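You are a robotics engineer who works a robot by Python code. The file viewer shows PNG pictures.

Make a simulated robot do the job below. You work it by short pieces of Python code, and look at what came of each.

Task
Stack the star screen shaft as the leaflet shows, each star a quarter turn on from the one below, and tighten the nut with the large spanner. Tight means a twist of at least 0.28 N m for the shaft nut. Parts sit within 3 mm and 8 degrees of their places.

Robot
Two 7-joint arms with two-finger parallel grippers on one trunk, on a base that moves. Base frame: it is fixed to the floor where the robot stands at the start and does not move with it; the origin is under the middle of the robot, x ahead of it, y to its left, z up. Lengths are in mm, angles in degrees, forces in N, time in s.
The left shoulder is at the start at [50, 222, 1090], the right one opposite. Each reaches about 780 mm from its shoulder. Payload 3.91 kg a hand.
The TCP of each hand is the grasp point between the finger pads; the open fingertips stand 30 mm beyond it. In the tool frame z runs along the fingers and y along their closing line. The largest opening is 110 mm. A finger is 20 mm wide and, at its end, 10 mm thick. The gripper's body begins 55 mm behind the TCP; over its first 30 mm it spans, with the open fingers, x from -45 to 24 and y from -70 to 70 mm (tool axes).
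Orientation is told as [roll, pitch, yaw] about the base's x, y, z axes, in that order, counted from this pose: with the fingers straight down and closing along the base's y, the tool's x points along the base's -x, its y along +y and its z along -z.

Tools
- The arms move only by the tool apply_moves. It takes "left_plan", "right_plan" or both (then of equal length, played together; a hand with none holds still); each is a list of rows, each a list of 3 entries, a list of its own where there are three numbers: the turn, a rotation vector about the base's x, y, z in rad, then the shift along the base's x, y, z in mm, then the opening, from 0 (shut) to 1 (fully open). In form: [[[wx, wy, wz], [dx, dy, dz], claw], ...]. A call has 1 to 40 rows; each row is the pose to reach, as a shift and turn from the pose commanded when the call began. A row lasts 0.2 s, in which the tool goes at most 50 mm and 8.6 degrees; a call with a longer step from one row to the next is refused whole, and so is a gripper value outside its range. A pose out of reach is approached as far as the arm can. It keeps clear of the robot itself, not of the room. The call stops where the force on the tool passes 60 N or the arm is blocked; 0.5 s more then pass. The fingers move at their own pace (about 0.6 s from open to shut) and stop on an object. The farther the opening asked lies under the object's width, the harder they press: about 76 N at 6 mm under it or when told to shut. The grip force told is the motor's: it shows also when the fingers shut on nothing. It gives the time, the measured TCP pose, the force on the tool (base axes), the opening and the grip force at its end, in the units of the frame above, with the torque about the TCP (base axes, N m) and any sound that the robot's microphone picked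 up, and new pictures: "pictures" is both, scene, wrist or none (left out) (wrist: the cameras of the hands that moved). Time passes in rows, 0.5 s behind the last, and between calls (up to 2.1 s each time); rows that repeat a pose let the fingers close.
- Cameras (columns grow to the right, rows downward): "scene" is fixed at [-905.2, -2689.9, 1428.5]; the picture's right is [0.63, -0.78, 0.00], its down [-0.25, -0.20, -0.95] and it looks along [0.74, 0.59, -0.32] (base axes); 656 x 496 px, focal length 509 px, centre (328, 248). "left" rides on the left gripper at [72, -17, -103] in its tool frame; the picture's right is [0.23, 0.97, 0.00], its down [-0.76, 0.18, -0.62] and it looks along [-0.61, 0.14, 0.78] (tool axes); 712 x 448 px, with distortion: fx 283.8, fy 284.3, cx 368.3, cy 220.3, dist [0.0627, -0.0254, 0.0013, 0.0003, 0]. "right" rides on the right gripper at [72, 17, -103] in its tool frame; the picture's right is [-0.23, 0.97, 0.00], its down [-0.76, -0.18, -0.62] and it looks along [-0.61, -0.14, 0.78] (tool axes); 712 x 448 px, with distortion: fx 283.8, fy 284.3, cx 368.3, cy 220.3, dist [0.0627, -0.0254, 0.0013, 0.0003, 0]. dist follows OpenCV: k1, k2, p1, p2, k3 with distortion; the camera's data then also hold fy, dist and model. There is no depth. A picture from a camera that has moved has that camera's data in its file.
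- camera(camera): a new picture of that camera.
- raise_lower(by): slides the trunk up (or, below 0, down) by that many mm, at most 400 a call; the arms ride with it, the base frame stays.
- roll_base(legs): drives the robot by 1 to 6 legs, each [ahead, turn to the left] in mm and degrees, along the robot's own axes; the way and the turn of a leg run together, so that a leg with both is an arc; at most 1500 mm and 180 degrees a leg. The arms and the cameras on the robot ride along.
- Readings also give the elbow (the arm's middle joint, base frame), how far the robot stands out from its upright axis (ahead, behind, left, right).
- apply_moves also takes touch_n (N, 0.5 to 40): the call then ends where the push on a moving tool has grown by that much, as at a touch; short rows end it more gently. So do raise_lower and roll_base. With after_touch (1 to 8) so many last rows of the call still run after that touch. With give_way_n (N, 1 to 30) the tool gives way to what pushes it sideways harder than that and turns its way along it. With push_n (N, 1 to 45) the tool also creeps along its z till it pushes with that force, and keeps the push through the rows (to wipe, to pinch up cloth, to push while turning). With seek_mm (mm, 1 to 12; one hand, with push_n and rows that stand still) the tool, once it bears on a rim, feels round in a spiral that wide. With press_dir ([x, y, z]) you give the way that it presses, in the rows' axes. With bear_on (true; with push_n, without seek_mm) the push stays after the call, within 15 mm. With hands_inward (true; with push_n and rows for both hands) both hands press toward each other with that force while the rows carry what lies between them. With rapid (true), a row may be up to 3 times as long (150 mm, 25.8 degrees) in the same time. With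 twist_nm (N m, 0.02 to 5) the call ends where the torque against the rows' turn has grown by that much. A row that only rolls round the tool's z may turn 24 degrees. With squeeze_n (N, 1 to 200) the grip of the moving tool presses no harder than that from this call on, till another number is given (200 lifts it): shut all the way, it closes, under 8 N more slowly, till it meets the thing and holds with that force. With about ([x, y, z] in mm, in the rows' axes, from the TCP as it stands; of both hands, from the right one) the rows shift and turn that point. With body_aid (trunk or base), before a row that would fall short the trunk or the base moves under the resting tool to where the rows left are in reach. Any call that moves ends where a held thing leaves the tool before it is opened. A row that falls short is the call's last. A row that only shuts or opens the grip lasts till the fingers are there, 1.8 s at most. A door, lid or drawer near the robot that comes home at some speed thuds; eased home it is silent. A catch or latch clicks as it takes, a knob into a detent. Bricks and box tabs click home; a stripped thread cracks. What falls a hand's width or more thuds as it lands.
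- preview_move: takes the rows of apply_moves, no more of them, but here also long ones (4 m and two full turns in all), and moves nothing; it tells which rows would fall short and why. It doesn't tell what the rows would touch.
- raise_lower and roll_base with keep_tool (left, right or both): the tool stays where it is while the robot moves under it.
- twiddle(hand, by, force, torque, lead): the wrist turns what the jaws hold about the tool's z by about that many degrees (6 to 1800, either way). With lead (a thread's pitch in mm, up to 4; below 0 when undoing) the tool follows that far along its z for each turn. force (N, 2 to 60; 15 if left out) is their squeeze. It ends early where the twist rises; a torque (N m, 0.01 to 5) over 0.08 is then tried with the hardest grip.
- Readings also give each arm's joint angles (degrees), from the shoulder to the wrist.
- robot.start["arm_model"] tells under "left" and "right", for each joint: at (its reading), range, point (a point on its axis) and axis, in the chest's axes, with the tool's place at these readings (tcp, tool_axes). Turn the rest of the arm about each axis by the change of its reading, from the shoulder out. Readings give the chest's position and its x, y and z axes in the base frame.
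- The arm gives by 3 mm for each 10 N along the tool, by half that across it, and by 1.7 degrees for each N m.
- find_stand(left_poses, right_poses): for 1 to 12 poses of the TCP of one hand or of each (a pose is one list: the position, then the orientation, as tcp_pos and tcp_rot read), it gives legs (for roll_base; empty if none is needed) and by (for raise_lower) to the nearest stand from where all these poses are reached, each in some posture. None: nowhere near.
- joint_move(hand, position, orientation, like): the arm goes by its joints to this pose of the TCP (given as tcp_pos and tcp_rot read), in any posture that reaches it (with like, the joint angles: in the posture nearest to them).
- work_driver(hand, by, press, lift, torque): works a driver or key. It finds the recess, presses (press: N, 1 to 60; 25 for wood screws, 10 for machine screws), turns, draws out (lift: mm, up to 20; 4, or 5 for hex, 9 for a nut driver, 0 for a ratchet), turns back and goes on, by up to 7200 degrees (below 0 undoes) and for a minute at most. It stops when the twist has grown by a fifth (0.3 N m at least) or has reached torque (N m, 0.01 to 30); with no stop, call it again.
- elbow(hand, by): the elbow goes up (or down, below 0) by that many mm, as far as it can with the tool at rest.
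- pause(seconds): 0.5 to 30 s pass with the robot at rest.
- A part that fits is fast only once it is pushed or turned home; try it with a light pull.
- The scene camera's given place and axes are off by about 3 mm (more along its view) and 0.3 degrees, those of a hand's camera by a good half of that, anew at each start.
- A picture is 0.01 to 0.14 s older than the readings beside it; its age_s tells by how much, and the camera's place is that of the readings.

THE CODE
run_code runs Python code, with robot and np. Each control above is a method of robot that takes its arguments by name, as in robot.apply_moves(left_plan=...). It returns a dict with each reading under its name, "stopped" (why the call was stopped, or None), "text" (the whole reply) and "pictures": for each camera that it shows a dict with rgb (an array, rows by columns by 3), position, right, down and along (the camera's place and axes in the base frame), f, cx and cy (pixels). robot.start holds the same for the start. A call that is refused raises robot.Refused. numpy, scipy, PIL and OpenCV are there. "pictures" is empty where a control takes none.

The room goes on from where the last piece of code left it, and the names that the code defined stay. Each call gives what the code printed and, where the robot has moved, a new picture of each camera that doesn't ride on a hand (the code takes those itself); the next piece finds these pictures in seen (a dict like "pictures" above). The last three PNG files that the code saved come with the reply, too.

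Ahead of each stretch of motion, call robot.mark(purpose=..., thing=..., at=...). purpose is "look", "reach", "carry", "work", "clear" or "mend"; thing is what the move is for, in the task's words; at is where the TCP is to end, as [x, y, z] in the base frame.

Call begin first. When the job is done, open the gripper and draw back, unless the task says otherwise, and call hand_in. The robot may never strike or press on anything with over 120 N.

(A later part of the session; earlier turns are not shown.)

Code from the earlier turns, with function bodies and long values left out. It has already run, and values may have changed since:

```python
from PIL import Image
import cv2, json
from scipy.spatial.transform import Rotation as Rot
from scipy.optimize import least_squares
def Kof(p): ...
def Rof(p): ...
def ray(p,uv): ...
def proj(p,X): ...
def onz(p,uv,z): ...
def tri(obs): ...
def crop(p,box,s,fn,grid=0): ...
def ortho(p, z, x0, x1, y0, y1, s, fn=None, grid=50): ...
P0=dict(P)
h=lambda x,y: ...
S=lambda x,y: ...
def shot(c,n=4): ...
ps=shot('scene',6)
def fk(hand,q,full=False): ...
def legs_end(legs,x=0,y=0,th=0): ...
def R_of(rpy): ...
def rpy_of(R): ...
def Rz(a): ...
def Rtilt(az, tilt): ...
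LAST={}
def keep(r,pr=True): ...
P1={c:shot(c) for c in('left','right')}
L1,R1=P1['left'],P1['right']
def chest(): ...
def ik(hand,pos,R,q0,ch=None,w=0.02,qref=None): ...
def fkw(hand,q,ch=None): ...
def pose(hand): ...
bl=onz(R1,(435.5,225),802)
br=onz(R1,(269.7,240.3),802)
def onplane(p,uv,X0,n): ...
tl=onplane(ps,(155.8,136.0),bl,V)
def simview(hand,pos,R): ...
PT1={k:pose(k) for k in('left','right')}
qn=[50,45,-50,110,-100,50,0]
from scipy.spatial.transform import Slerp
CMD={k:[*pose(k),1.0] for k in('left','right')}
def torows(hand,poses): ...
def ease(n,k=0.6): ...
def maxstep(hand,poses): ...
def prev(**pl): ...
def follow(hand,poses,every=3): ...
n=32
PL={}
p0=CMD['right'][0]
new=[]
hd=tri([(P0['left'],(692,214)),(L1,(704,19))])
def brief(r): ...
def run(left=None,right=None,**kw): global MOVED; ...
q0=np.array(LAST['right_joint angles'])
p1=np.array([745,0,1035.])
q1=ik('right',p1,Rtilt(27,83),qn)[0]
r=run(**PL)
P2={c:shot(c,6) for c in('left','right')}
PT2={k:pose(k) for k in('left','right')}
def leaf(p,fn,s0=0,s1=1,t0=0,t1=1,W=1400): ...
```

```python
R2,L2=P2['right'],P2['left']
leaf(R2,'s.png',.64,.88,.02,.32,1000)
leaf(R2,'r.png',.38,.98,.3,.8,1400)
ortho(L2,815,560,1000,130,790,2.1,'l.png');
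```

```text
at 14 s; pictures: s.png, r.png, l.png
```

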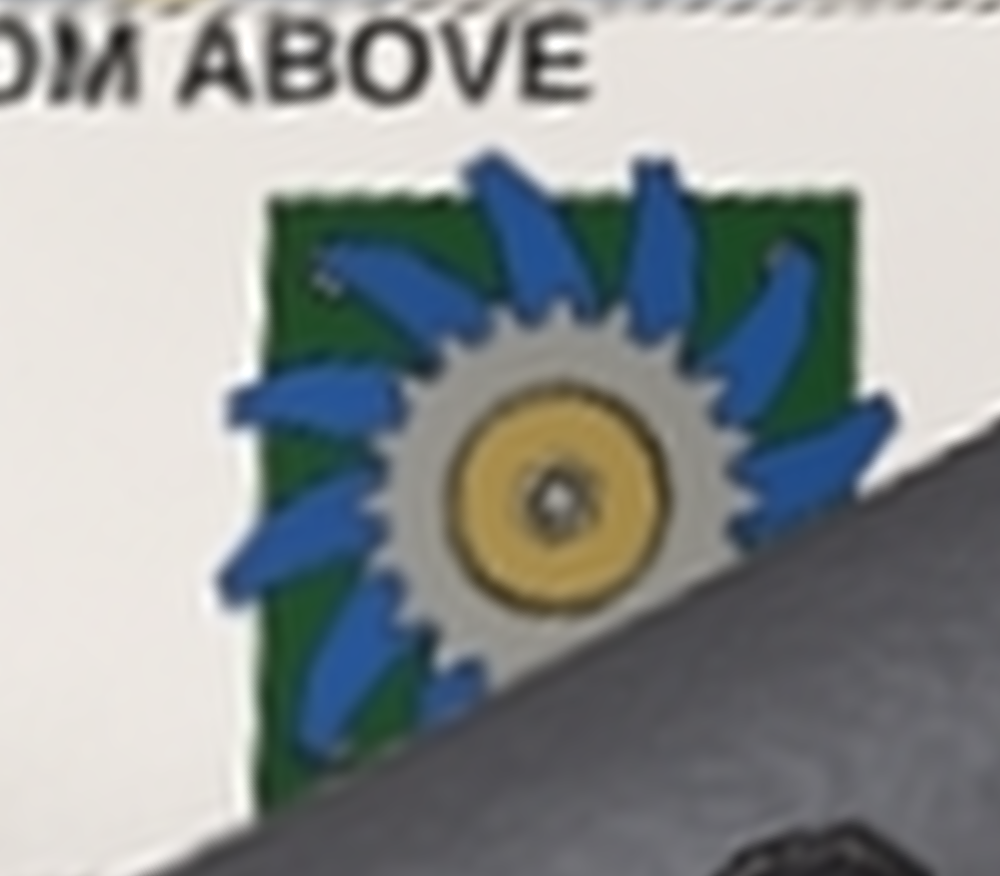

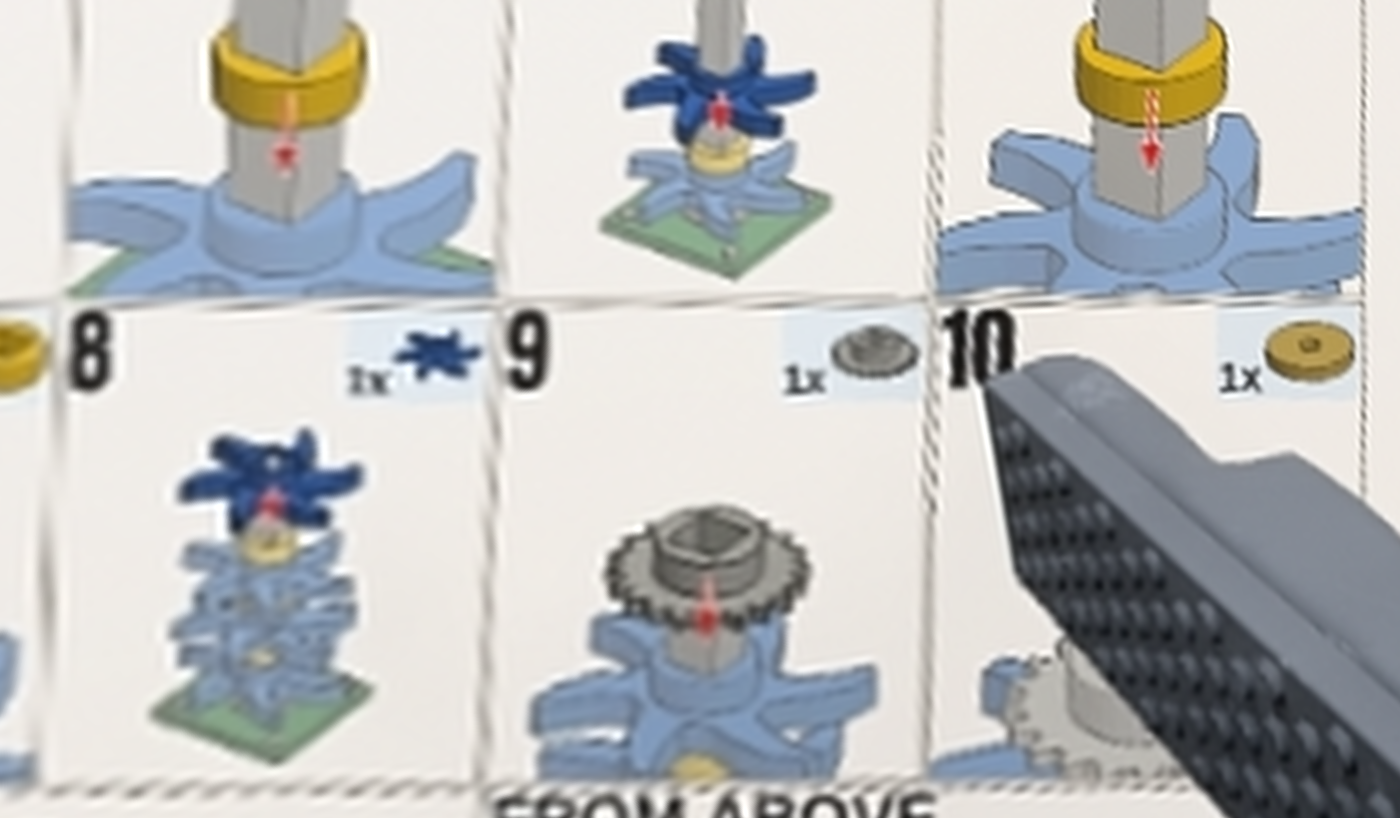

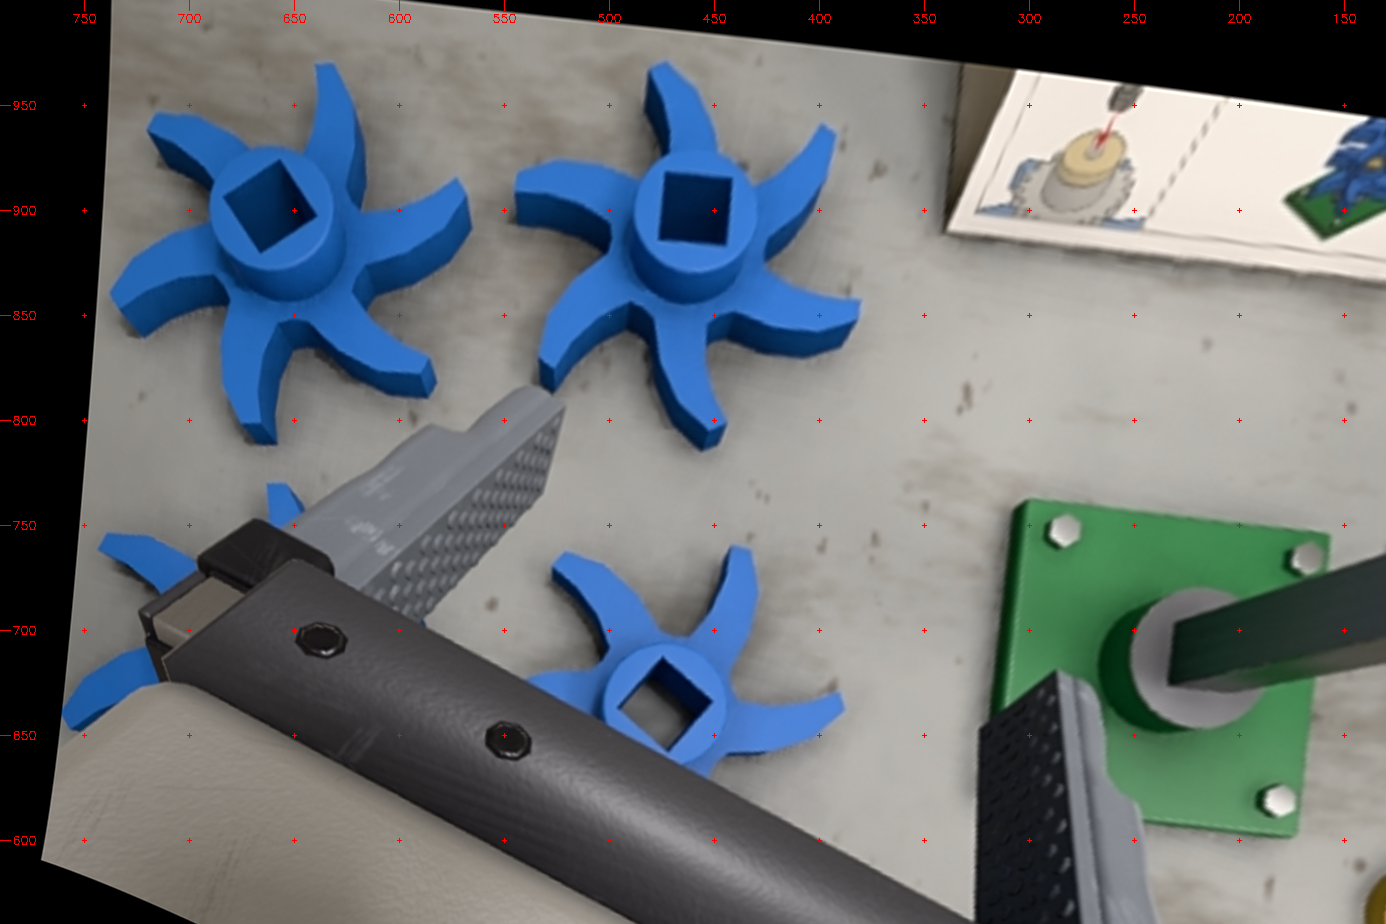

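```python
PT0={k:(np.array(robot.start[k+'_tcp_pos']),R_of(robot.start[k+'_tcp_rot'])) for k in('left','right')}
for k in('left','right'):
    for Pp,PT in((P0,PT0),(P1,PT1),(P2,PT2)):
        T,R=PT[k];p=Pp[k]; print(k,R.T@(p['position']-T),np.degrees(Rot.from_matrix(R.T@Rof(p)).as_rotvec()))
print('holeA',[tri([(L1,a),(L2,h(*b))]) for a,b in zip([(348.2,165.5),(357.5,176.3),(346,184),(336.2,173.3)],[(696,509),(641,483),(665,434),(717,458)])])
print('nut',tri([(R2,h(460,308)),(ps,(137.7,170.8))]),onz(R2,h(460,308),802))
print('sp3',tri([(L2,h(1352,30)),(ps,(189.6,190))]))
crop(L2,(200,0,440,260),4,'l.png',10)
crop(L2,(420,90,712,260),4.5,'r.png',10)
```

```text
left [  73.4  -15.6 -102.5] [-32.42 -25.87  73.85]
left [  73.14  -17.66 -101.6 ] [-32.48 -25.73  73.86]
left [  71.88  -17.11 -103.19] [-32.45 -25.85  73.72]
right [  72.92   16.72 -104.16] [-27.42 -34.42  98.89]
right [  71.76   16.33 -101.87] [-27.41 -34.7   98.77]
right [  72.5    17.49 -103.73] [-27.3  -34.62  98.79]
holeA [(array([640.55, 474.37, 826.96]), [array([-0.,  0.]), array([-0.1,  0.1])]), (array([663.22, 496.58, 821.09]), [array([-0.3,  0.1]), array([-0.4,  0.4])]), (array([683.44, 476.97, 825.42]), [array([-0.3,  0.1]), array([-0.4,  0.5])]), (array([662.64, 454.53, 826.54]), [array([ 0., -0.]), array([ 0., -0.])])]
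nut (array([1040.6 ,  590.94,  809.52]), [array([-0.9,  0.4]), array([ 0.4, -0. ])]) [1051.54  605.24  802.  ]
sp3 (array([ 860.21, -240.41,  813.61]), [array([-0.7,  1. ]), array([ 0.1, -0.2])])
at 14 s; pictures: l.png, r.png
```

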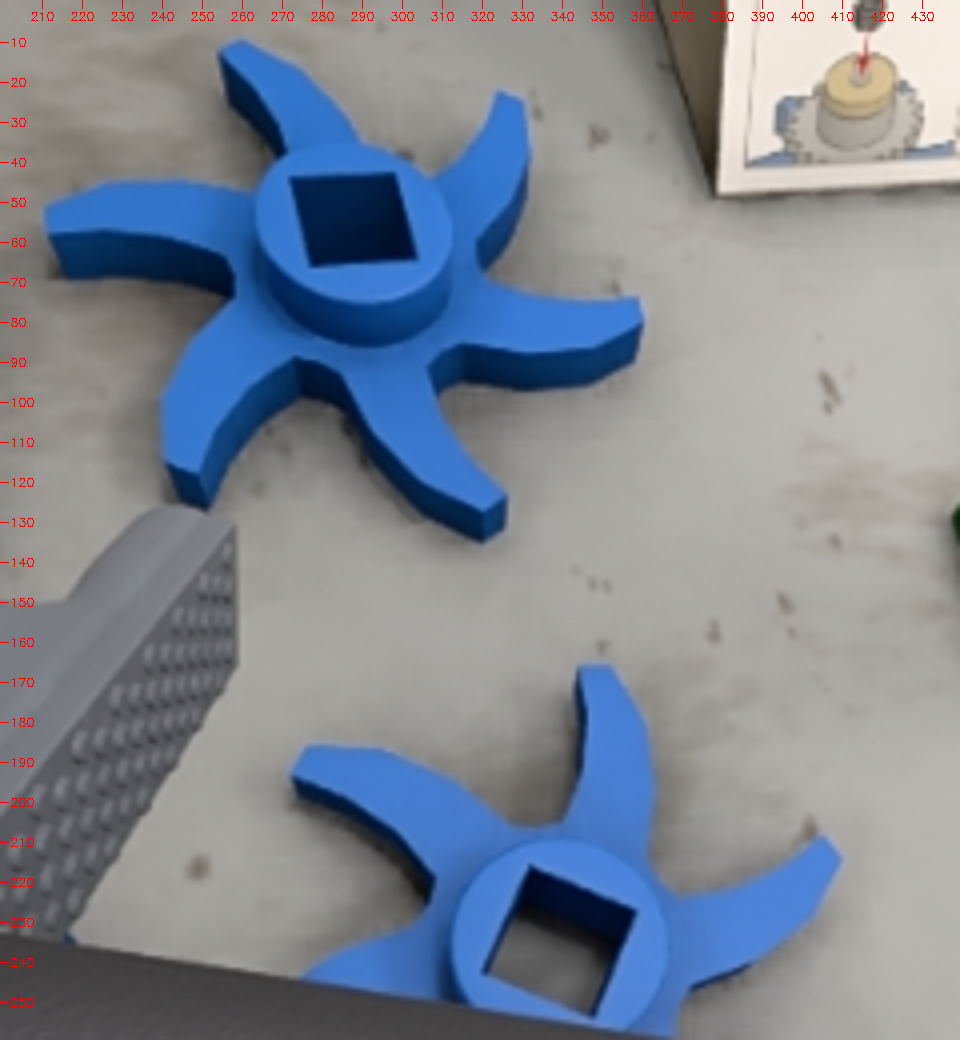

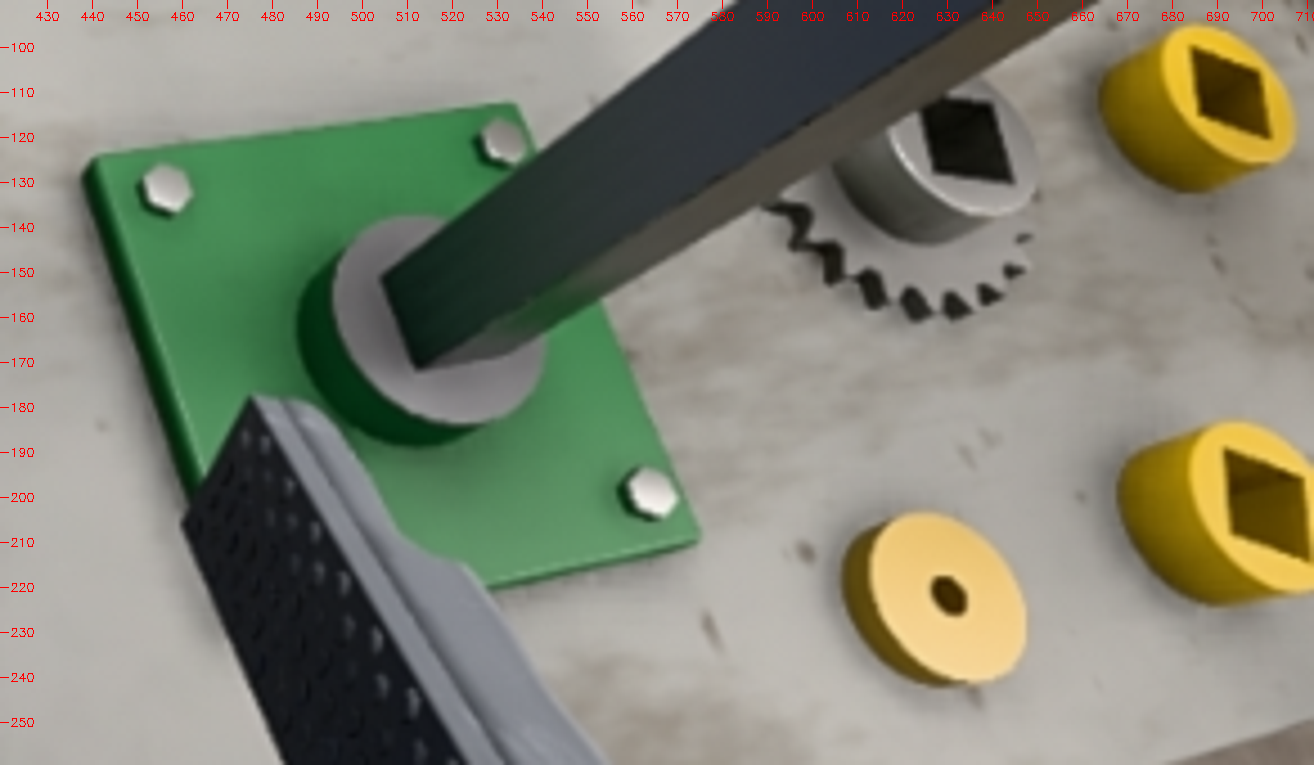

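```python
from scipy.ndimage import map_coordinates, gaussian_filter
def gmask(hand):
    m=np.ones((448,712),np.uint8)
    if hand=='left': pl=[(0,760),(100,620),(85,550),(155,480),(215,415),(262,418),(385,295),(430,295),(480,247),(524,255),(524,335),(440,462),(972,552),(915,412),(948,350),(985,355),(1020,420),(1055,428),(1160,580),(1195,590),(1300,745),(1424,896),(0,896)]
    else: pl=[(80,896),(168,755),(285,583),(320,578),(418,430),(455,420),(490,360),(526,353),(560,415),(500,560),(1035,468),(952,335),(952,255),(1005,248),(1050,295),(1090,297),(1235,432),(1262,435),(1328,490),(1395,590),(1424,660),(1424,896)]
    cv2.fillPoly(m,[(np.array(pl)/2).astype(np.int32)],0); return cv2.erode(m,np.ones((5,5),np.uint8))
GM={k:gmask(k) for k in('left','right')}
def seg(a,b,n,m=.12):
    a=np.array(a,float);b=np.array(b,float);s=np.linspace(m,1-m,n)[:,None]
    return np.c_[a+(b-a)*s,np.tile((b-a)/np.linalg.norm(b-a),(n,1))]
def sq(hf,z,n=7,m=.12):
    c=[(hf,hf,z),(-hf,hf,z),(-hf,-hf,z),(hf,-hf,z)]; return np.vstack([seg(c[i],c[(i+1)%4],n,m) for i in range(4)])
def circ(r,z,n=28):
    a=np.arange(n)*2*np.pi/n; return np.c_[r*np.cos(a),r*np.sin(a),np.full(n,z),-np.sin(a),np.cos(a),0*a]
def tf(E,R,t): return np.c_[E[:,:3]@R.T+t,E[:,3:]@R.T]
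G=dict(zt=795.,sx=680.,sy=233.,sa=-6.3,ph=75.,pz=10.,cr=31.,cz=26.,sh=15.,sz=265.,hr=27.,hh=15.6,hz=32.,fz=17.,pr=28.,pzz=20.,phh=15.6,kr=26.,kz=28.,khh=15.6,wr=26.,wz=8.,wh=6.5,
 Ax=662.5,Ay=475.5,Aa=-43.,Bx=682.,By=675.,Ba=90.,Cx=880.,Cy=461.,Ca=-4.,Dx=885.,Dy=651.,Da=33.,
 S1x=547.,S1y=-23.,S1a=42.,S2x=677.,S2y=-118.,S2a=40.,Kx=686.,Ky=17.,Ka=-12.,Wx=562.,Wy=94.,Wa=0.)
fv=[(724,756),(768,752),(810,737),(844,709),(839,692),(800,703),(770,706),(735,703)]
for i,(c,r_) in enumerate(fv):
    v=Rz(103)@np.array([(706-r_)/2.1,(663-c)/2.1,0]); G[f'f{i}x'],G[f'f{i}y']=v[:2]
RZ6=[Rz(60*k) for k in range(6)]
def m_star(G):
    v=[(G[f'f{i}x'],G[f'f{i}y'],G['fz']) for i in range(8)]
    f=np.vstack([seg(v[i],v[i+1],2,.25 if i!=3 else .4) for i in range(7)])
    return np.vstack([sq(G['hh'],G['hz']),circ(G['hr'],G['hz'])]+[tf(f,R,0) for R in RZ6])
def m_sp(G): return np.vstack([sq(G['phh'],G['pzz']),circ(G['pr'],G['pzz'])])
def m_k(G): return np.vstack([sq(G['khh'],G['kz']),circ(G['kr'],G['kz'])])
def m_w(G): return np.vstack([circ(G['wh'],G['wz'],10),circ(G['wr'],G['wz'])])
def m_shaft(G):
    s=G['sh']
    return np.vstack([sq(G['ph'],G['pz'],10),circ(G['cr'],G['cz']),sq(s,G['sz'],5,.2)]+[seg((a*s,b*s,G['cz']),(a*s,b*s,G['sz']),16,.04) for a in(1,-1) for b in(1,-1)])
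MOD=dict(s=m_shaft,A=m_star,B=m_star,C=m_star,D=m_star,S1=m_sp,S2=m_sp,S3=m_sp,K=m_k,W=m_w)
def world(G,o): return tf(MOD[o](G),Rz(G[o+'a']),np.array([G[o+'x'],G[o+'y'],G['zt']]))
def hid_shaft(G,X,o,shr=.4):
    R=Rz(G['sa']);c=np.array([G['sx'],G['sy'],G['zt']]);a=(X-c)@R;b=(o-c)@R;d=b-a
    lo=np.array([-G['sh']+shr]*2+[0]);hi=np.array([G['sh']-shr]*2+[G['sz']-shr])
    t1=(lo-a)/d;t2=(hi-a)/d;tn=np.minimum(t1,t2).max(1);tx=np.maximum(t1,t2).min(1)
    return (tx>np.maximum(tn,0))
def hid_cyl(X,o,c,r,z):
    d=o-X;out=np.zeros(len(X),bool)
    for f in(.3,.6,1):
        Y=X+d*(f*(z-X[:,2])/d[:,2])[:,None]; out|=(np.linalg.norm(Y[:,:2]-c,axis=1)<r)&(X[:,2]<z-1)
    return out
MT={k:np.zeros(6) for k in('left','right')}
def corr(p,hand,dv=np.zeros(6),mt=None):
    mt=MT[hand] if mt is None else mt
    R=Rof(p); R2_=Rot.from_rotvec(np.radians(dv[3:])).as_matrix()@R@Rot.from_rotvec(np.radians(mt[3:])).as_matrix()
    q=dict(p); q['position']=p['position']+R@mt[:3]+dv[:3]; q['right'],q['down'],q['along']=R2_.T; return q
def match(p,E,w,mask=None,thr=6):
    if 'g' not in p: p['g']=gaussian_filter(p['rgb'].astype(float),(.6,.6,0))
    uv=proj(p,E[:,:3]);t=proj(p,E[:,:3]+E[:,3:]*.5)-uv;t/=np.linalg.norm(t,axis=1)[:,None]+1e-9;nn=np.c_[-t[:,1],t[:,0]]
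    ok=(uv[:,0]>3)&(uv[:,0]<708)&(uv[:,1]>3)&(uv[:,1]<444)
    if mask is not None: ok&=mask[np.clip(uv[:,1].round().astype(int),0,447),np.clip(uv[:,0].round().astype(int),0,711)]>0
    s=np.arange(-w-.75,w+.76,.25);prof=0
    for k in(-1,0,1):
        Q=uv[:,None]+nn[:,None]*s[None,:,None]+t[:,None]*k
        prof=prof+np.stack([map_coordinates(p['g'][...,c],[Q[...,1],Q[...,0]],order=1,mode='nearest') for c in range(3)],-1)/3
    g=np.linalg.norm(prof[:,6:]-prof[:,:-6],axis=2)/1.5; s=s[3:-3]
    i=g.argmax(1); gm=g.max(1); ok&=(i>0)&(i<len(s)-1)&(gm>thr); i=np.clip(i,1,len(s)-2);a=np.arange(len(i))
    den=g[a,i-1]-2*g[a,i]+g[a,i+1]; off=s[i]+.25*.5*(g[a,i-1]-g[a,i+1])/np.minimum(den,-1e-9)
    return ok,uv+nn*off[:,None],nn,gm
VIEWS=[dict(p=Pp[k],hand=k,dv=np.zeros(6),objs=['s','A','B','C','D','S1','S2','K','W'],mask=GM[k]) for Pp in(P0,P1,P2) for k in('left','right')]
def vmatch(v,w):
    p=corr(v['p'],v['hand'],v['dv']); out=[]
    for o in v['objs']:
        E=world(G,o); ok,m,nn,gm=match(p,E,w,v['mask']); ok&=~hid_shaft(G,E[:,:3],p['position'],.4 if o=='s' else -3)
        if o in 'ABCD': ok&=~hid_cyl(E[:,:3],p['position'],np.array([G[o+'x'],G[o+'y']]),G['hr']+2,G['zt']+G['hz'])
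        if ok.sum()>3: out.append((o,ok,m[ok],nn[ok],np.clip(gm[ok]/30,.3,1)))
    v['p']['g']=p['g']; v['m']=out
def BA(ws,fixed=('Wa',),views=None,mount=True):
    views=views or VIEWS
    for w in ws:
        for v in views: vmatch(v,w)
        keys=[k for k in G if k not in fixed]; g0=np.array([G[k] for k in keys]); nk=len(keys)
        x0=np.r_[g0,MT['left'],MT['right'],np.concatenate([v['dv'] for v in views])]
        def f(x):
            g=dict(G);g.update(zip(keys,x[:nk]));mt=dict(left=x[nk:nk+6],right=x[nk+6:nk+12]);res=[];Wd={}
            for i,v in enumerate(views):
                p=corr(v['p'],v['hand'],x[nk+12+6*i:nk+18+6*i],mt[v['hand']])
                for o,*_ in v['m']:
                    if o not in Wd: Wd[o]=world(g,o)[:,:3]
                if v['m']:
                    X=np.vstack([Wd[m[0]][m[1]] for m in v['m']])
                    e=((proj(p,X)-np.vstack([m[2] for m in v['m']]))*np.vstack([m[3] for m in v['m']])).sum(1)
                    sc=max(.4,w/4); e=np.sign(e)*sc*np.sqrt(np.log1p((e/sc)**2))
                    res.append(e*np.concatenate([m[4] for m in v['m']])/.5)
            return np.r_[np.concatenate(res),(x[:nk]-g0)/5,x[nk:nk+12]/np.tile([1.7]*3+[.17]*3,2),x[nk+12:]/np.tile([.55]*3+[.07]*3,len(views))]
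        s=least_squares(f,x0,max_nfev=8,diff_step=None); x=s.x
        G.update(zip(keys,map(float,x[:nk])));MT['left']=x[nk:nk+6];MT['right']=x[nk+6:nk+12]
        for i,v in enumerate(views): v['dv']=x[nk+12+6*i:nk+18+6*i]
        print(w,len(s.fun),np.sqrt(np.mean(s.fun**2)).round(3))
def show(p,Es,box,s,fn=None):
    im=Image.fromarray(p['rgb']).crop(box); a=np.array(im.resize((int(im.width*s),int(im.height*s)),Image.BICUBIC))
    for E,col in zip(Es,[(255,0,0),(0,255,0),(255,0,255),(255,255,0)]*5):
        for u in proj(p,E[:,:3]):
            if u[0]>-1e3: cv2.circle(a,(int((u[0]+.5-box[0])*s),int((u[1]+.5-box[1])*s)),2 if s>2.5 else 1,col,-1)
    if fn: Image.fromarray(a).save(fn)
    return a
def vshow(v,fn,box=(0,0,712,448),s=2): return show(corr(v['p'],v['hand'],v['dv']),[np.vstack([world(G,m[0])[m[1]] for m in v['m']])],box,s,fn)
import time;t=time.time()
BA([4,3],fixed=['Wa']+[k for k in G if k[0]=='f' and k[1].isdigit()]); BA([2,1.5])
print(time.time()-t,{k:round(v,1) for k,v in G.items()},MT,[v['dv'] for v in VIEWS])
vshow(VIEWS[3],'s.png');vshow(VIEWS[4],'l.png');vshow(VIEWS[5],'r.png');
```

```text
4 2408 1.622
3 2627 0.873
2 2736 0.389
1.5 2795 0.338
10.727479696273804 {'zt': 798.9, 'sx': 682.1, 'sy': 232.8, 'sa': -6.0, 'ph': 76.7, 'pz': 6.8, 'cr': 31.9, 'cz': 30.9, 'sh': 14.7, 'sz': 259.2, 'hr': 27.6, 'hh': 15.2, 'hz': 36.7, 'fz': 18.8, 'pr': 27.9, 'pzz': 20.7, 'phh': 15.0, 'kr': 28.3, 'kz': 26.6, 'khh': 15.0, 'wr': 25.9, 'wz': 10.0, 'wh': 5.8, 'Ax': 659.3, 'Ay': 476.8, 'Aa': -41.5, 'Bx': 681.7, 'By': 675.6, 'Ba': 93.5, 'Cx': 879.6, 'Cy': 463.8, 'Ca': -5.3, 'Dx': 880.4, 'Dy': 653.0, 'Da': 33.5, 'S1x': 551.0, 'S1y': -22.8, 'S1a': 54.0, 'S2x': 680.3, 'S2y': -118.7, 'S2a': 57.0, 'Kx': 690.1, 'Ky': 16.8, 'Ka': -21.9, 'Wx': 560.5, 'Wy': 95.0, 'Wa': 0.0, 'f0x':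 32.7, 'f0y': -13.5, 'f1x': 55.4, 'f1y': -7.8, 'f2x': 73.9, 'f2y': 2.5, 'f3x': 86.0, 'f3y': 18.3, 'f4x': 81.7, 'f4y': 26.6, 'f5x': 68.4, 'f5y': 18.4, 'f6x': 51.6, 'f6y': 13.0, 'f7x': 32.4, 'f7y': 12.8} {'left': array([ 0.89,  1.45, -1.37, -0.06, -0.04, -0.15]), 'right': array([-0.29,  0.28,  0.69,  0.15,  0.15,  0.07])} [array([ 0.07,  0.05,  0.06,  0.01, -0.03,  0.  ]), array([ 0.27,  0.09, -0.35, -0.03, -0.01,  0.02]), array([-0.01,  0.03,  0.57, -0.01, -0.02,  0.04]), array([-0.57, -0.04,  0.27,  0.04,  0.04, -0.  ]), array([ 0.32, -0.19, -0.19,  0.01, -0.04,  0.  ]), array([-0.12,  0.04, -0.35,  0.  ,  0.02, -0.03])]
at 14 s; pictures: s.png, l.png, r.png
```

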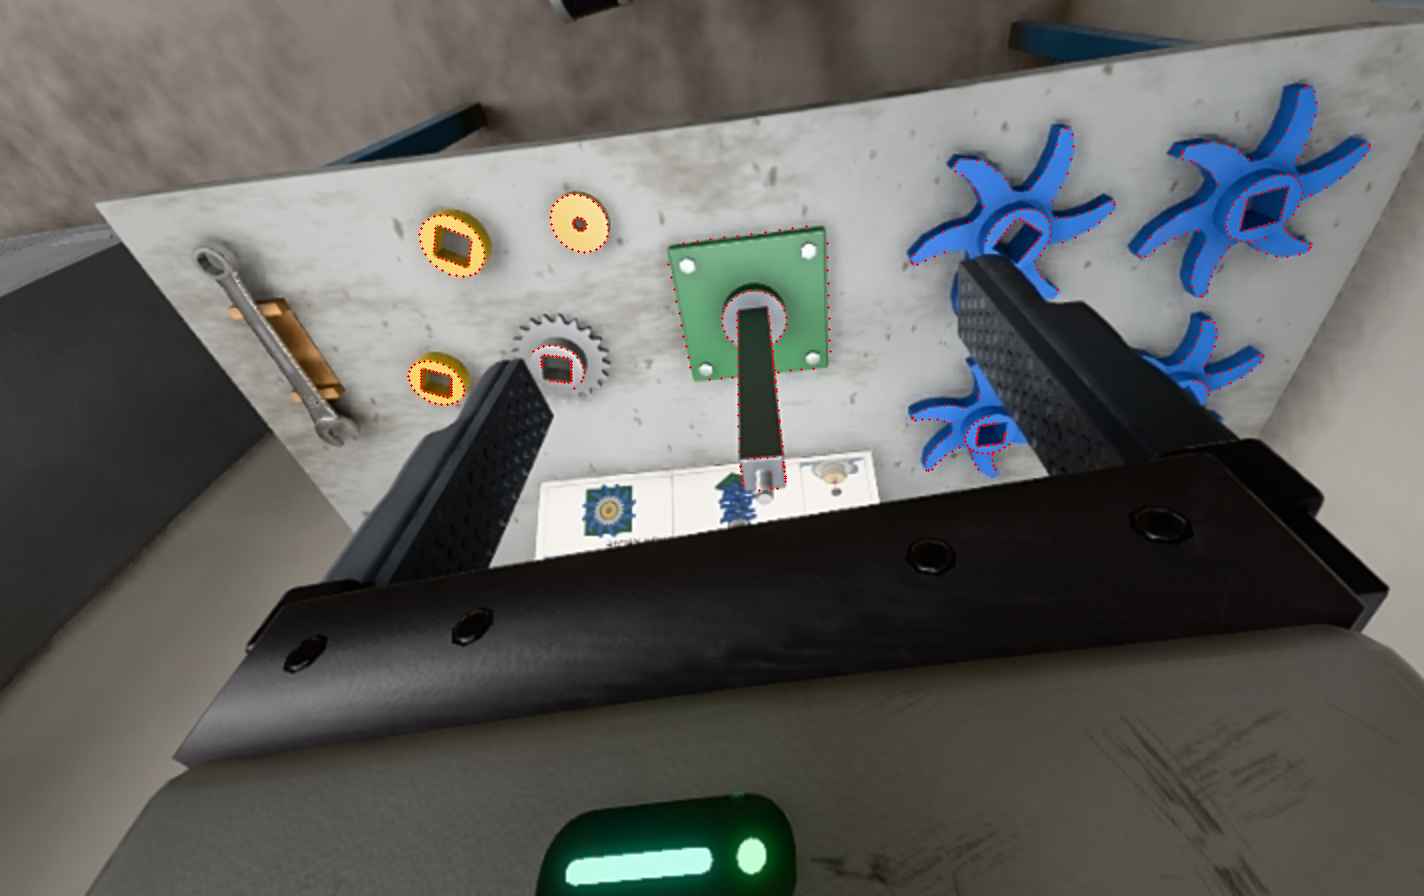

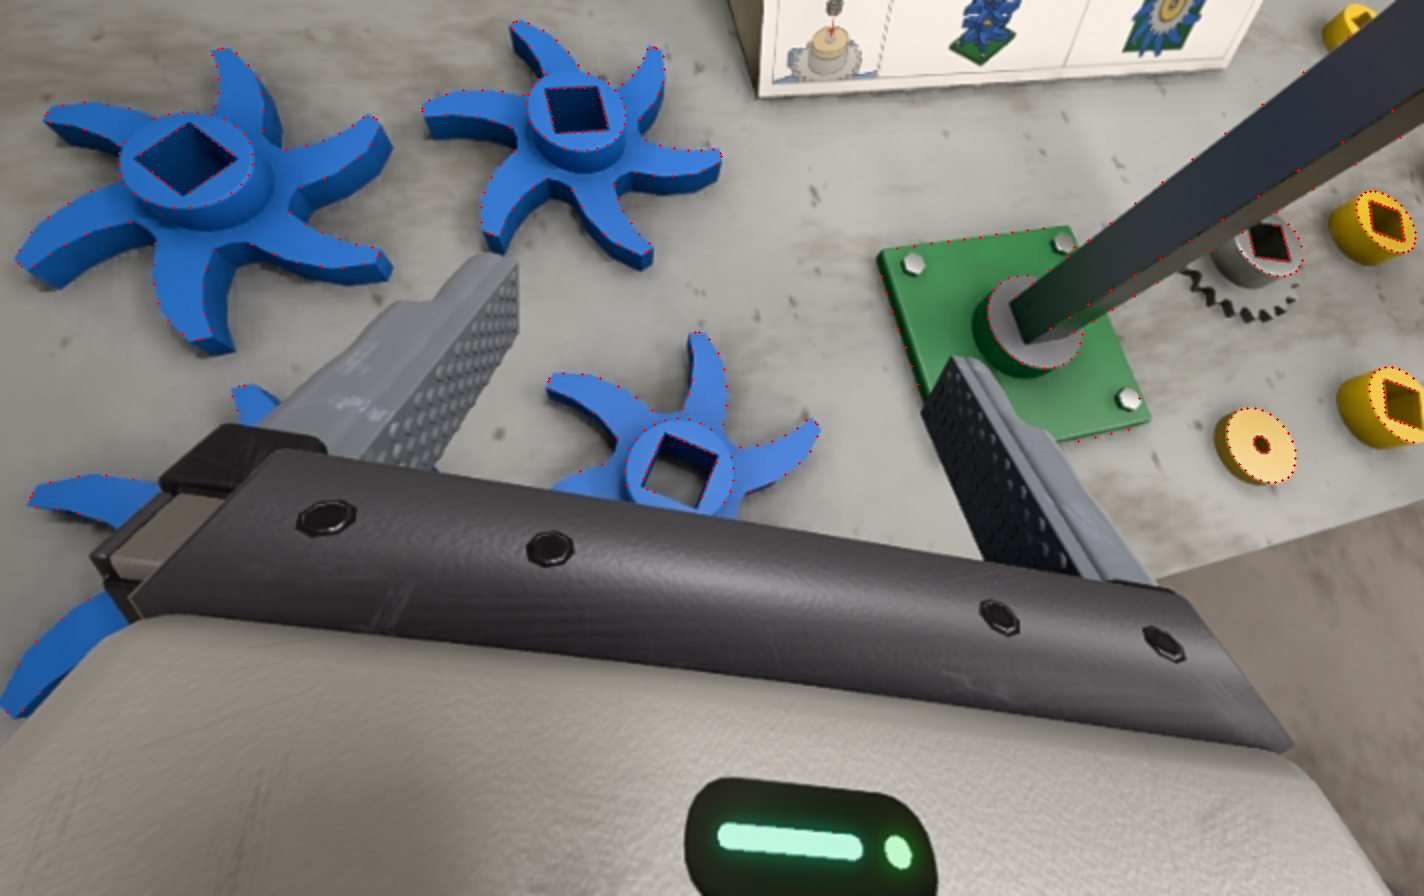

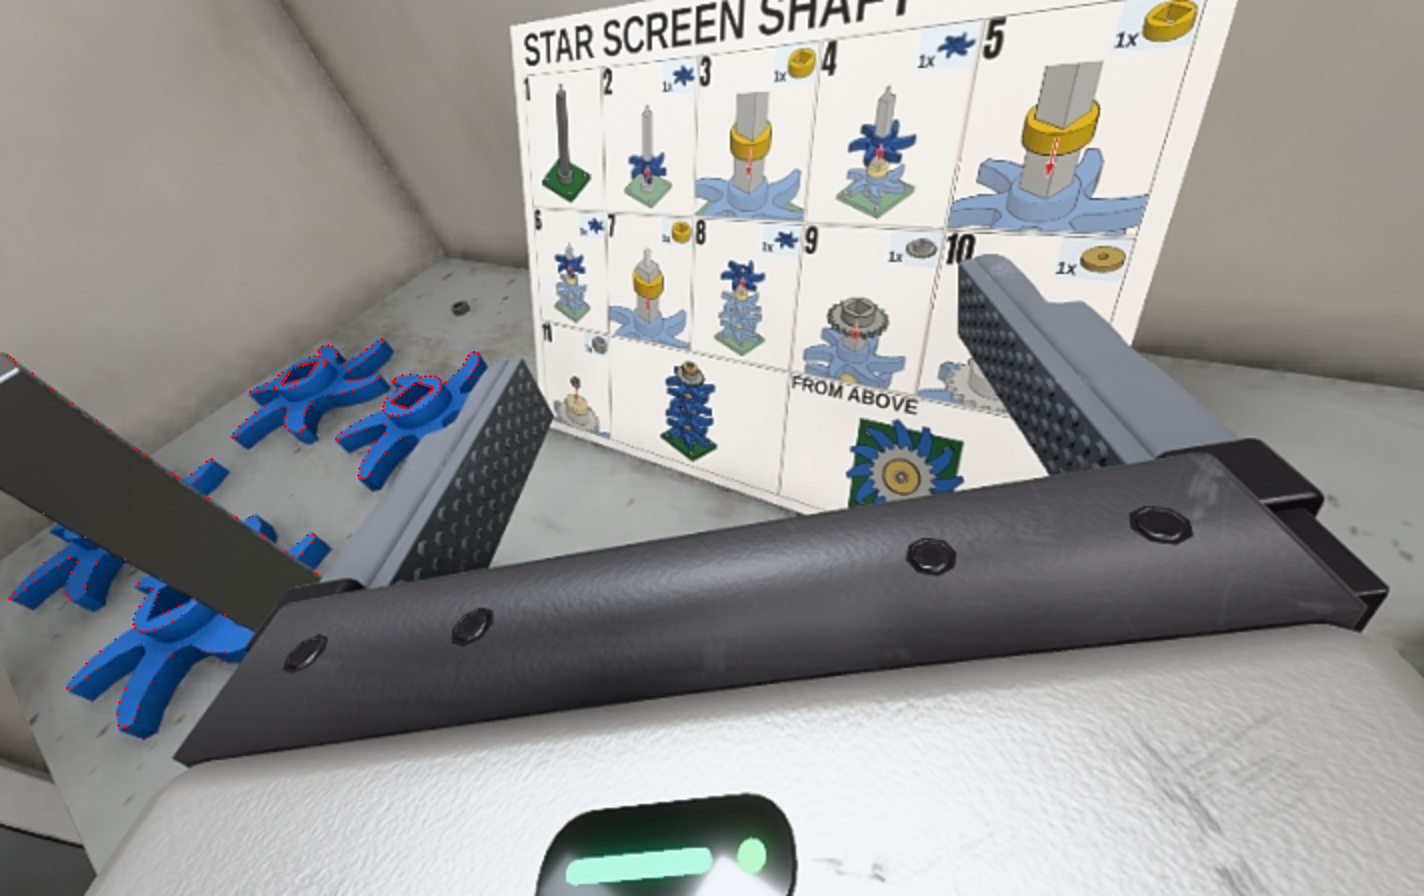

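```python
dz=799.6-G['zt']; G['zt']+=dz
for k in('pz','cz','sz','hz','fz','pzz','kz','wz'): G[k]-=dz
from scipy.interpolate import BSpline
def path(hand,wps,n=None,vmax=38,wmax=7.0,rad=40,k=.7,start=None):
    """rounded polyline through (pos,R,grip) waypoints"""
    W=[start or CMD[hand]]+list(wps)
    Pp=np.array([w[0] for w in W],float); Rs=Rot.from_matrix(np.array([w[1] for w in W])); gs=[w[2] for w in W]
    L=np.maximum(np.linalg.norm(np.diff(Pp,axis=0),axis=1),np.degrees((Rs[1:]*Rs[:-1].inv()).magnitude())*vmax/wmax)+1e-6
    S=np.r_[0,np.cumsum(L)]; sl=Slerp(S,Rs)
    if n is None: n=max(2,int(np.ceil(S[-1]*(1+k/2)/vmax)))
    lin=lambda s:np.array([np.interp(s,S,Pp[:,i]) for i in range(3)])
    out=[]
    for s in np.clip(ease(n,k)*S[-1],0,S[-1]):
        p=lin(s)
        for j in range(1,len(S)-1):
            r=min(rad,L[j-1]/2,L[j]/2)
            if abs(s-S[j])<r:
                u=(s-S[j]+r)/(2*r); p=(1-u)**2*lin(S[j]-r)+2*u*(1-u)*Pp[j]+u*u*lin(S[j]+r)
        out.append((p,sl(s).as_matrix(),float(np.interp(s,S,gs))))
    return out
def both(lw,rw,**kw):
    n=max(len(path('left',lw,**kw)),len(path('right',rw,**kw)))
    return dict(left=path('left',lw,n=n,**kw),right=path('right',rw,n=n,**kw))
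Z=np.array([0,0,1.])
def gpose(o,az,floor,tilt=55):
    R=Rtilt(az,tilt); low=(R@[-10,0,30])[2]
    return np.array([G[o+'x'],G[o+'y'],G['zt']+floor+2.5-low])-14*Rz(az)[:,0],R
pA,RA=gpose('A',-30,18); pS,RS=gpose('S1',60,0); print(pA,pS)
pl=both([(pA+35*Z,RA,.72)],[(pS+110*Z,RS,1)],vmax=30)
prev(**pl); follow('left',pl['left']); follow('right',pl['right'])
RP=Rz(G['sa']-90-G['Aa'])@RA; pP=np.array([G['sx'],G['sy'],0])+Rz(G['sa']-90-G['Aa'])@(pA-[G['Ax'],G['Ay'],0])
prev(left=[(pA+35*Z,RA,.7),(pA,RA,.7),(pA+290*Z,RA,0),(pP+300*Z,RP,0),(pP+30*Z,RP,0)])
crop(shot('scene',6),(40,110,180,200),10,'s.png',10)
```

```text
[647.22 483.79 845.5 ] [544.05 -34.88 827.5 ]
preview: every row is in reach [array([14.7,  0.2]), array([27.7,  5.3])]
left 3 [642. 485. 975.] [  25.   96.  -30.  135. -112.   31.   29.] 0.0 [ 281.  739. 1117.]
left 6 [644. 484. 933.] [  22.   93.  -35.  134. -123.   27.   32.] 0.0 [ 289.  740. 1099.]
left 9 [646. 484. 894.] [  19.   89.  -38.  131. -132.   24.   34.] 0.0 [ 296.  739. 1077.]
left 11 [647. 484. 880.] [  17.   87.  -39.  130. -135.   24.   34.] 0.0 [ 298.  738. 1068.]
right 3 [ 703.   -7. 1015.] [  76.   82.  -82.  126. -144.   14.   49.] 0.0 [ 328. -295. 1078.]
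right 6 [632. -20. 980.] [ 80.  94. -88. 131. -72.  17. -27.] 0.0 [ 269. -301. 1090.]
right 9 [567. -31. 949.] [ 82. 102. -93. 134. -56.  32. -50.] 0.0 [ 224. -297. 1095.]
right 11 [544. -35. 937.] [ 81. 105. -93. 135. -54.  37. -54.] 0.0 [ 211. -295. 1097.]
preview: every row is in reach [array([290. ,  54.5])]
at 14 s; pictures: scene, s.png
```

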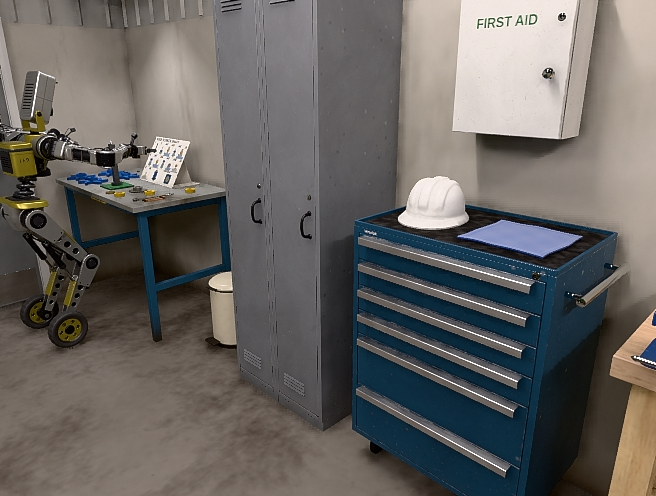

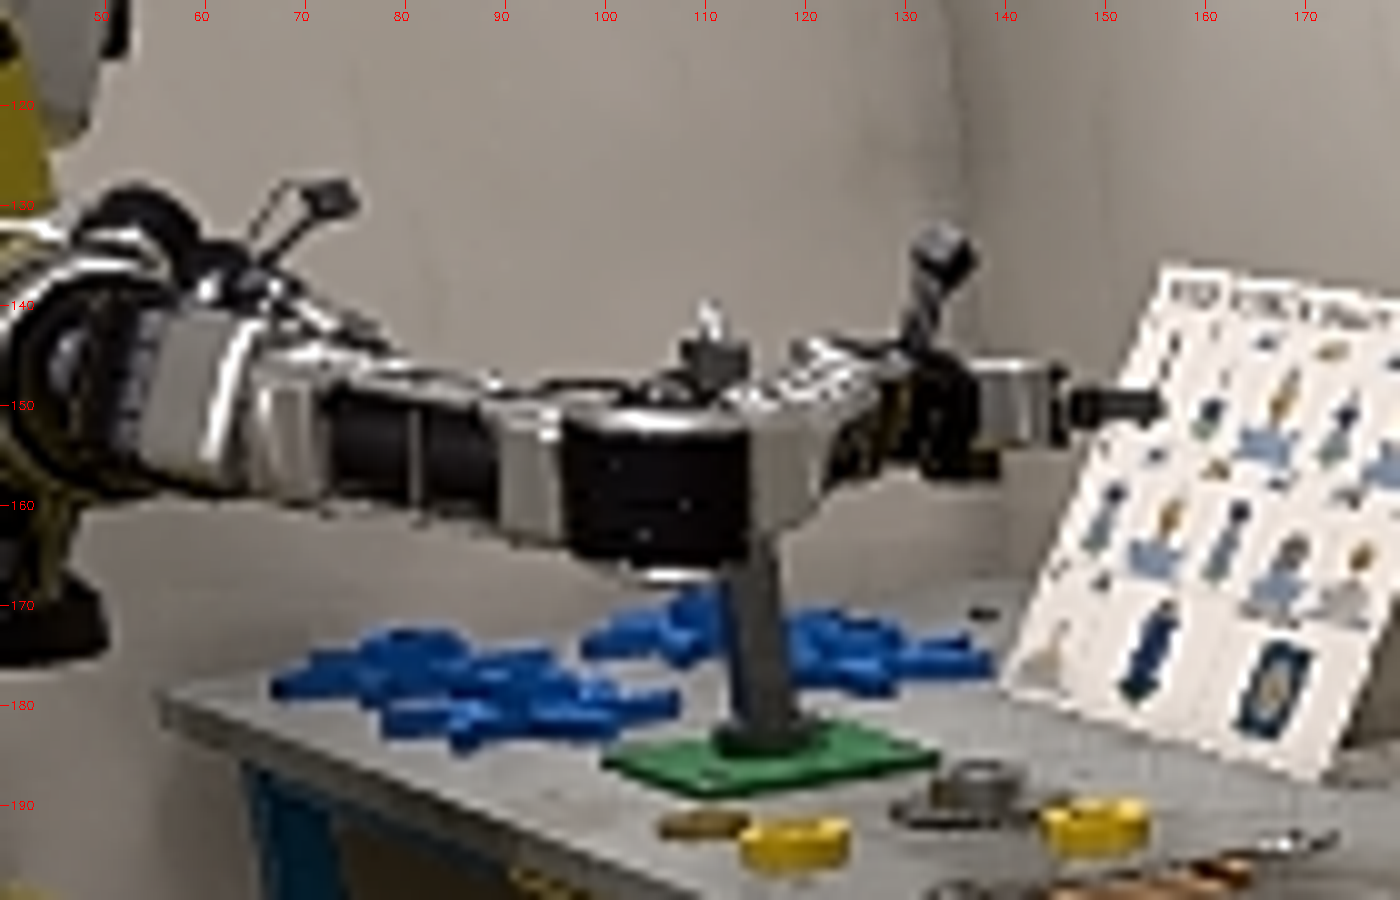

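```python
pl=both([(pA+30*Z,RA,.72)],[(np.array([650,-15,985.]),Rtilt(40,60),1),(pS+110*Z,RS,1)],vmax=26,wmax=5.5)
r=prev(**pl)
robot.mark(purpose='reach',thing='first star',at=[float(x) for x in pA])
r=run(**pl)
P3={c:shot(c,4) for c in('left','right')}
show(corr(P3['left'],'left'),[world(G,o) for o in 'sABCD'],(0,0,712,448),2,'l.png')
show(corr(P3['right'],'right'),[world(G,o) for o in ['s','S1','S2','K','W']],(0,0,712,448),2,'r.png');
```

```text
preview: every row is in reach [array([12.9,  0.2]), array([23.9,  5.2])]
stopped: None | time: 16.7 | left_tcp_pos: [647.8, 482.8, 875.8] | left_tcp_rot: [-0.3, 55.3, 150.0] | left_force: [0.4, -1.1, -0.1] | left_torque: [-0.01, -0.01, 0.03] | left_gripper_width: 79.8 | left_grasp_force: 0.0 | left_joint angles: [16.7, 86.1, -39.5, 129.4, -137.8, 23.7, 35.9] | left_elbow: [297.7, 739.6, 1064.8] | right_tcp_pos: [543.1, -35.7, 935.5] | right_tcp_rot: [0.0, 55.4, -119.9] | right_force: [0.4, -0.6, 0.3] | right_torque: [0.0, 0.0, -0.01] | right_gripper_width: 110.0 | right_grasp_force: 0.0 | right_joint angles: [81.6, 105.3, -94.3, 134.9, -53.5, 36.7, -55.8] | right_elbow: [210.8, -294.9, 1096.7] | left joints allow a turn about the tool's z of: [210.0, -210.0] | right joints allow a turn about the tool's z of: [330.0, -120.0] | chest position: [223.1, 220.3, 1091.0]
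  err left [ 0.58 -0.99  0.3 ] [-0.   -0.35  0.25]
  err right [-0.95 -0.82 -2.  ] [ 0.35 -0.2   0.1 ]
at 17 s; pictures: scene, l.png, r.png
```

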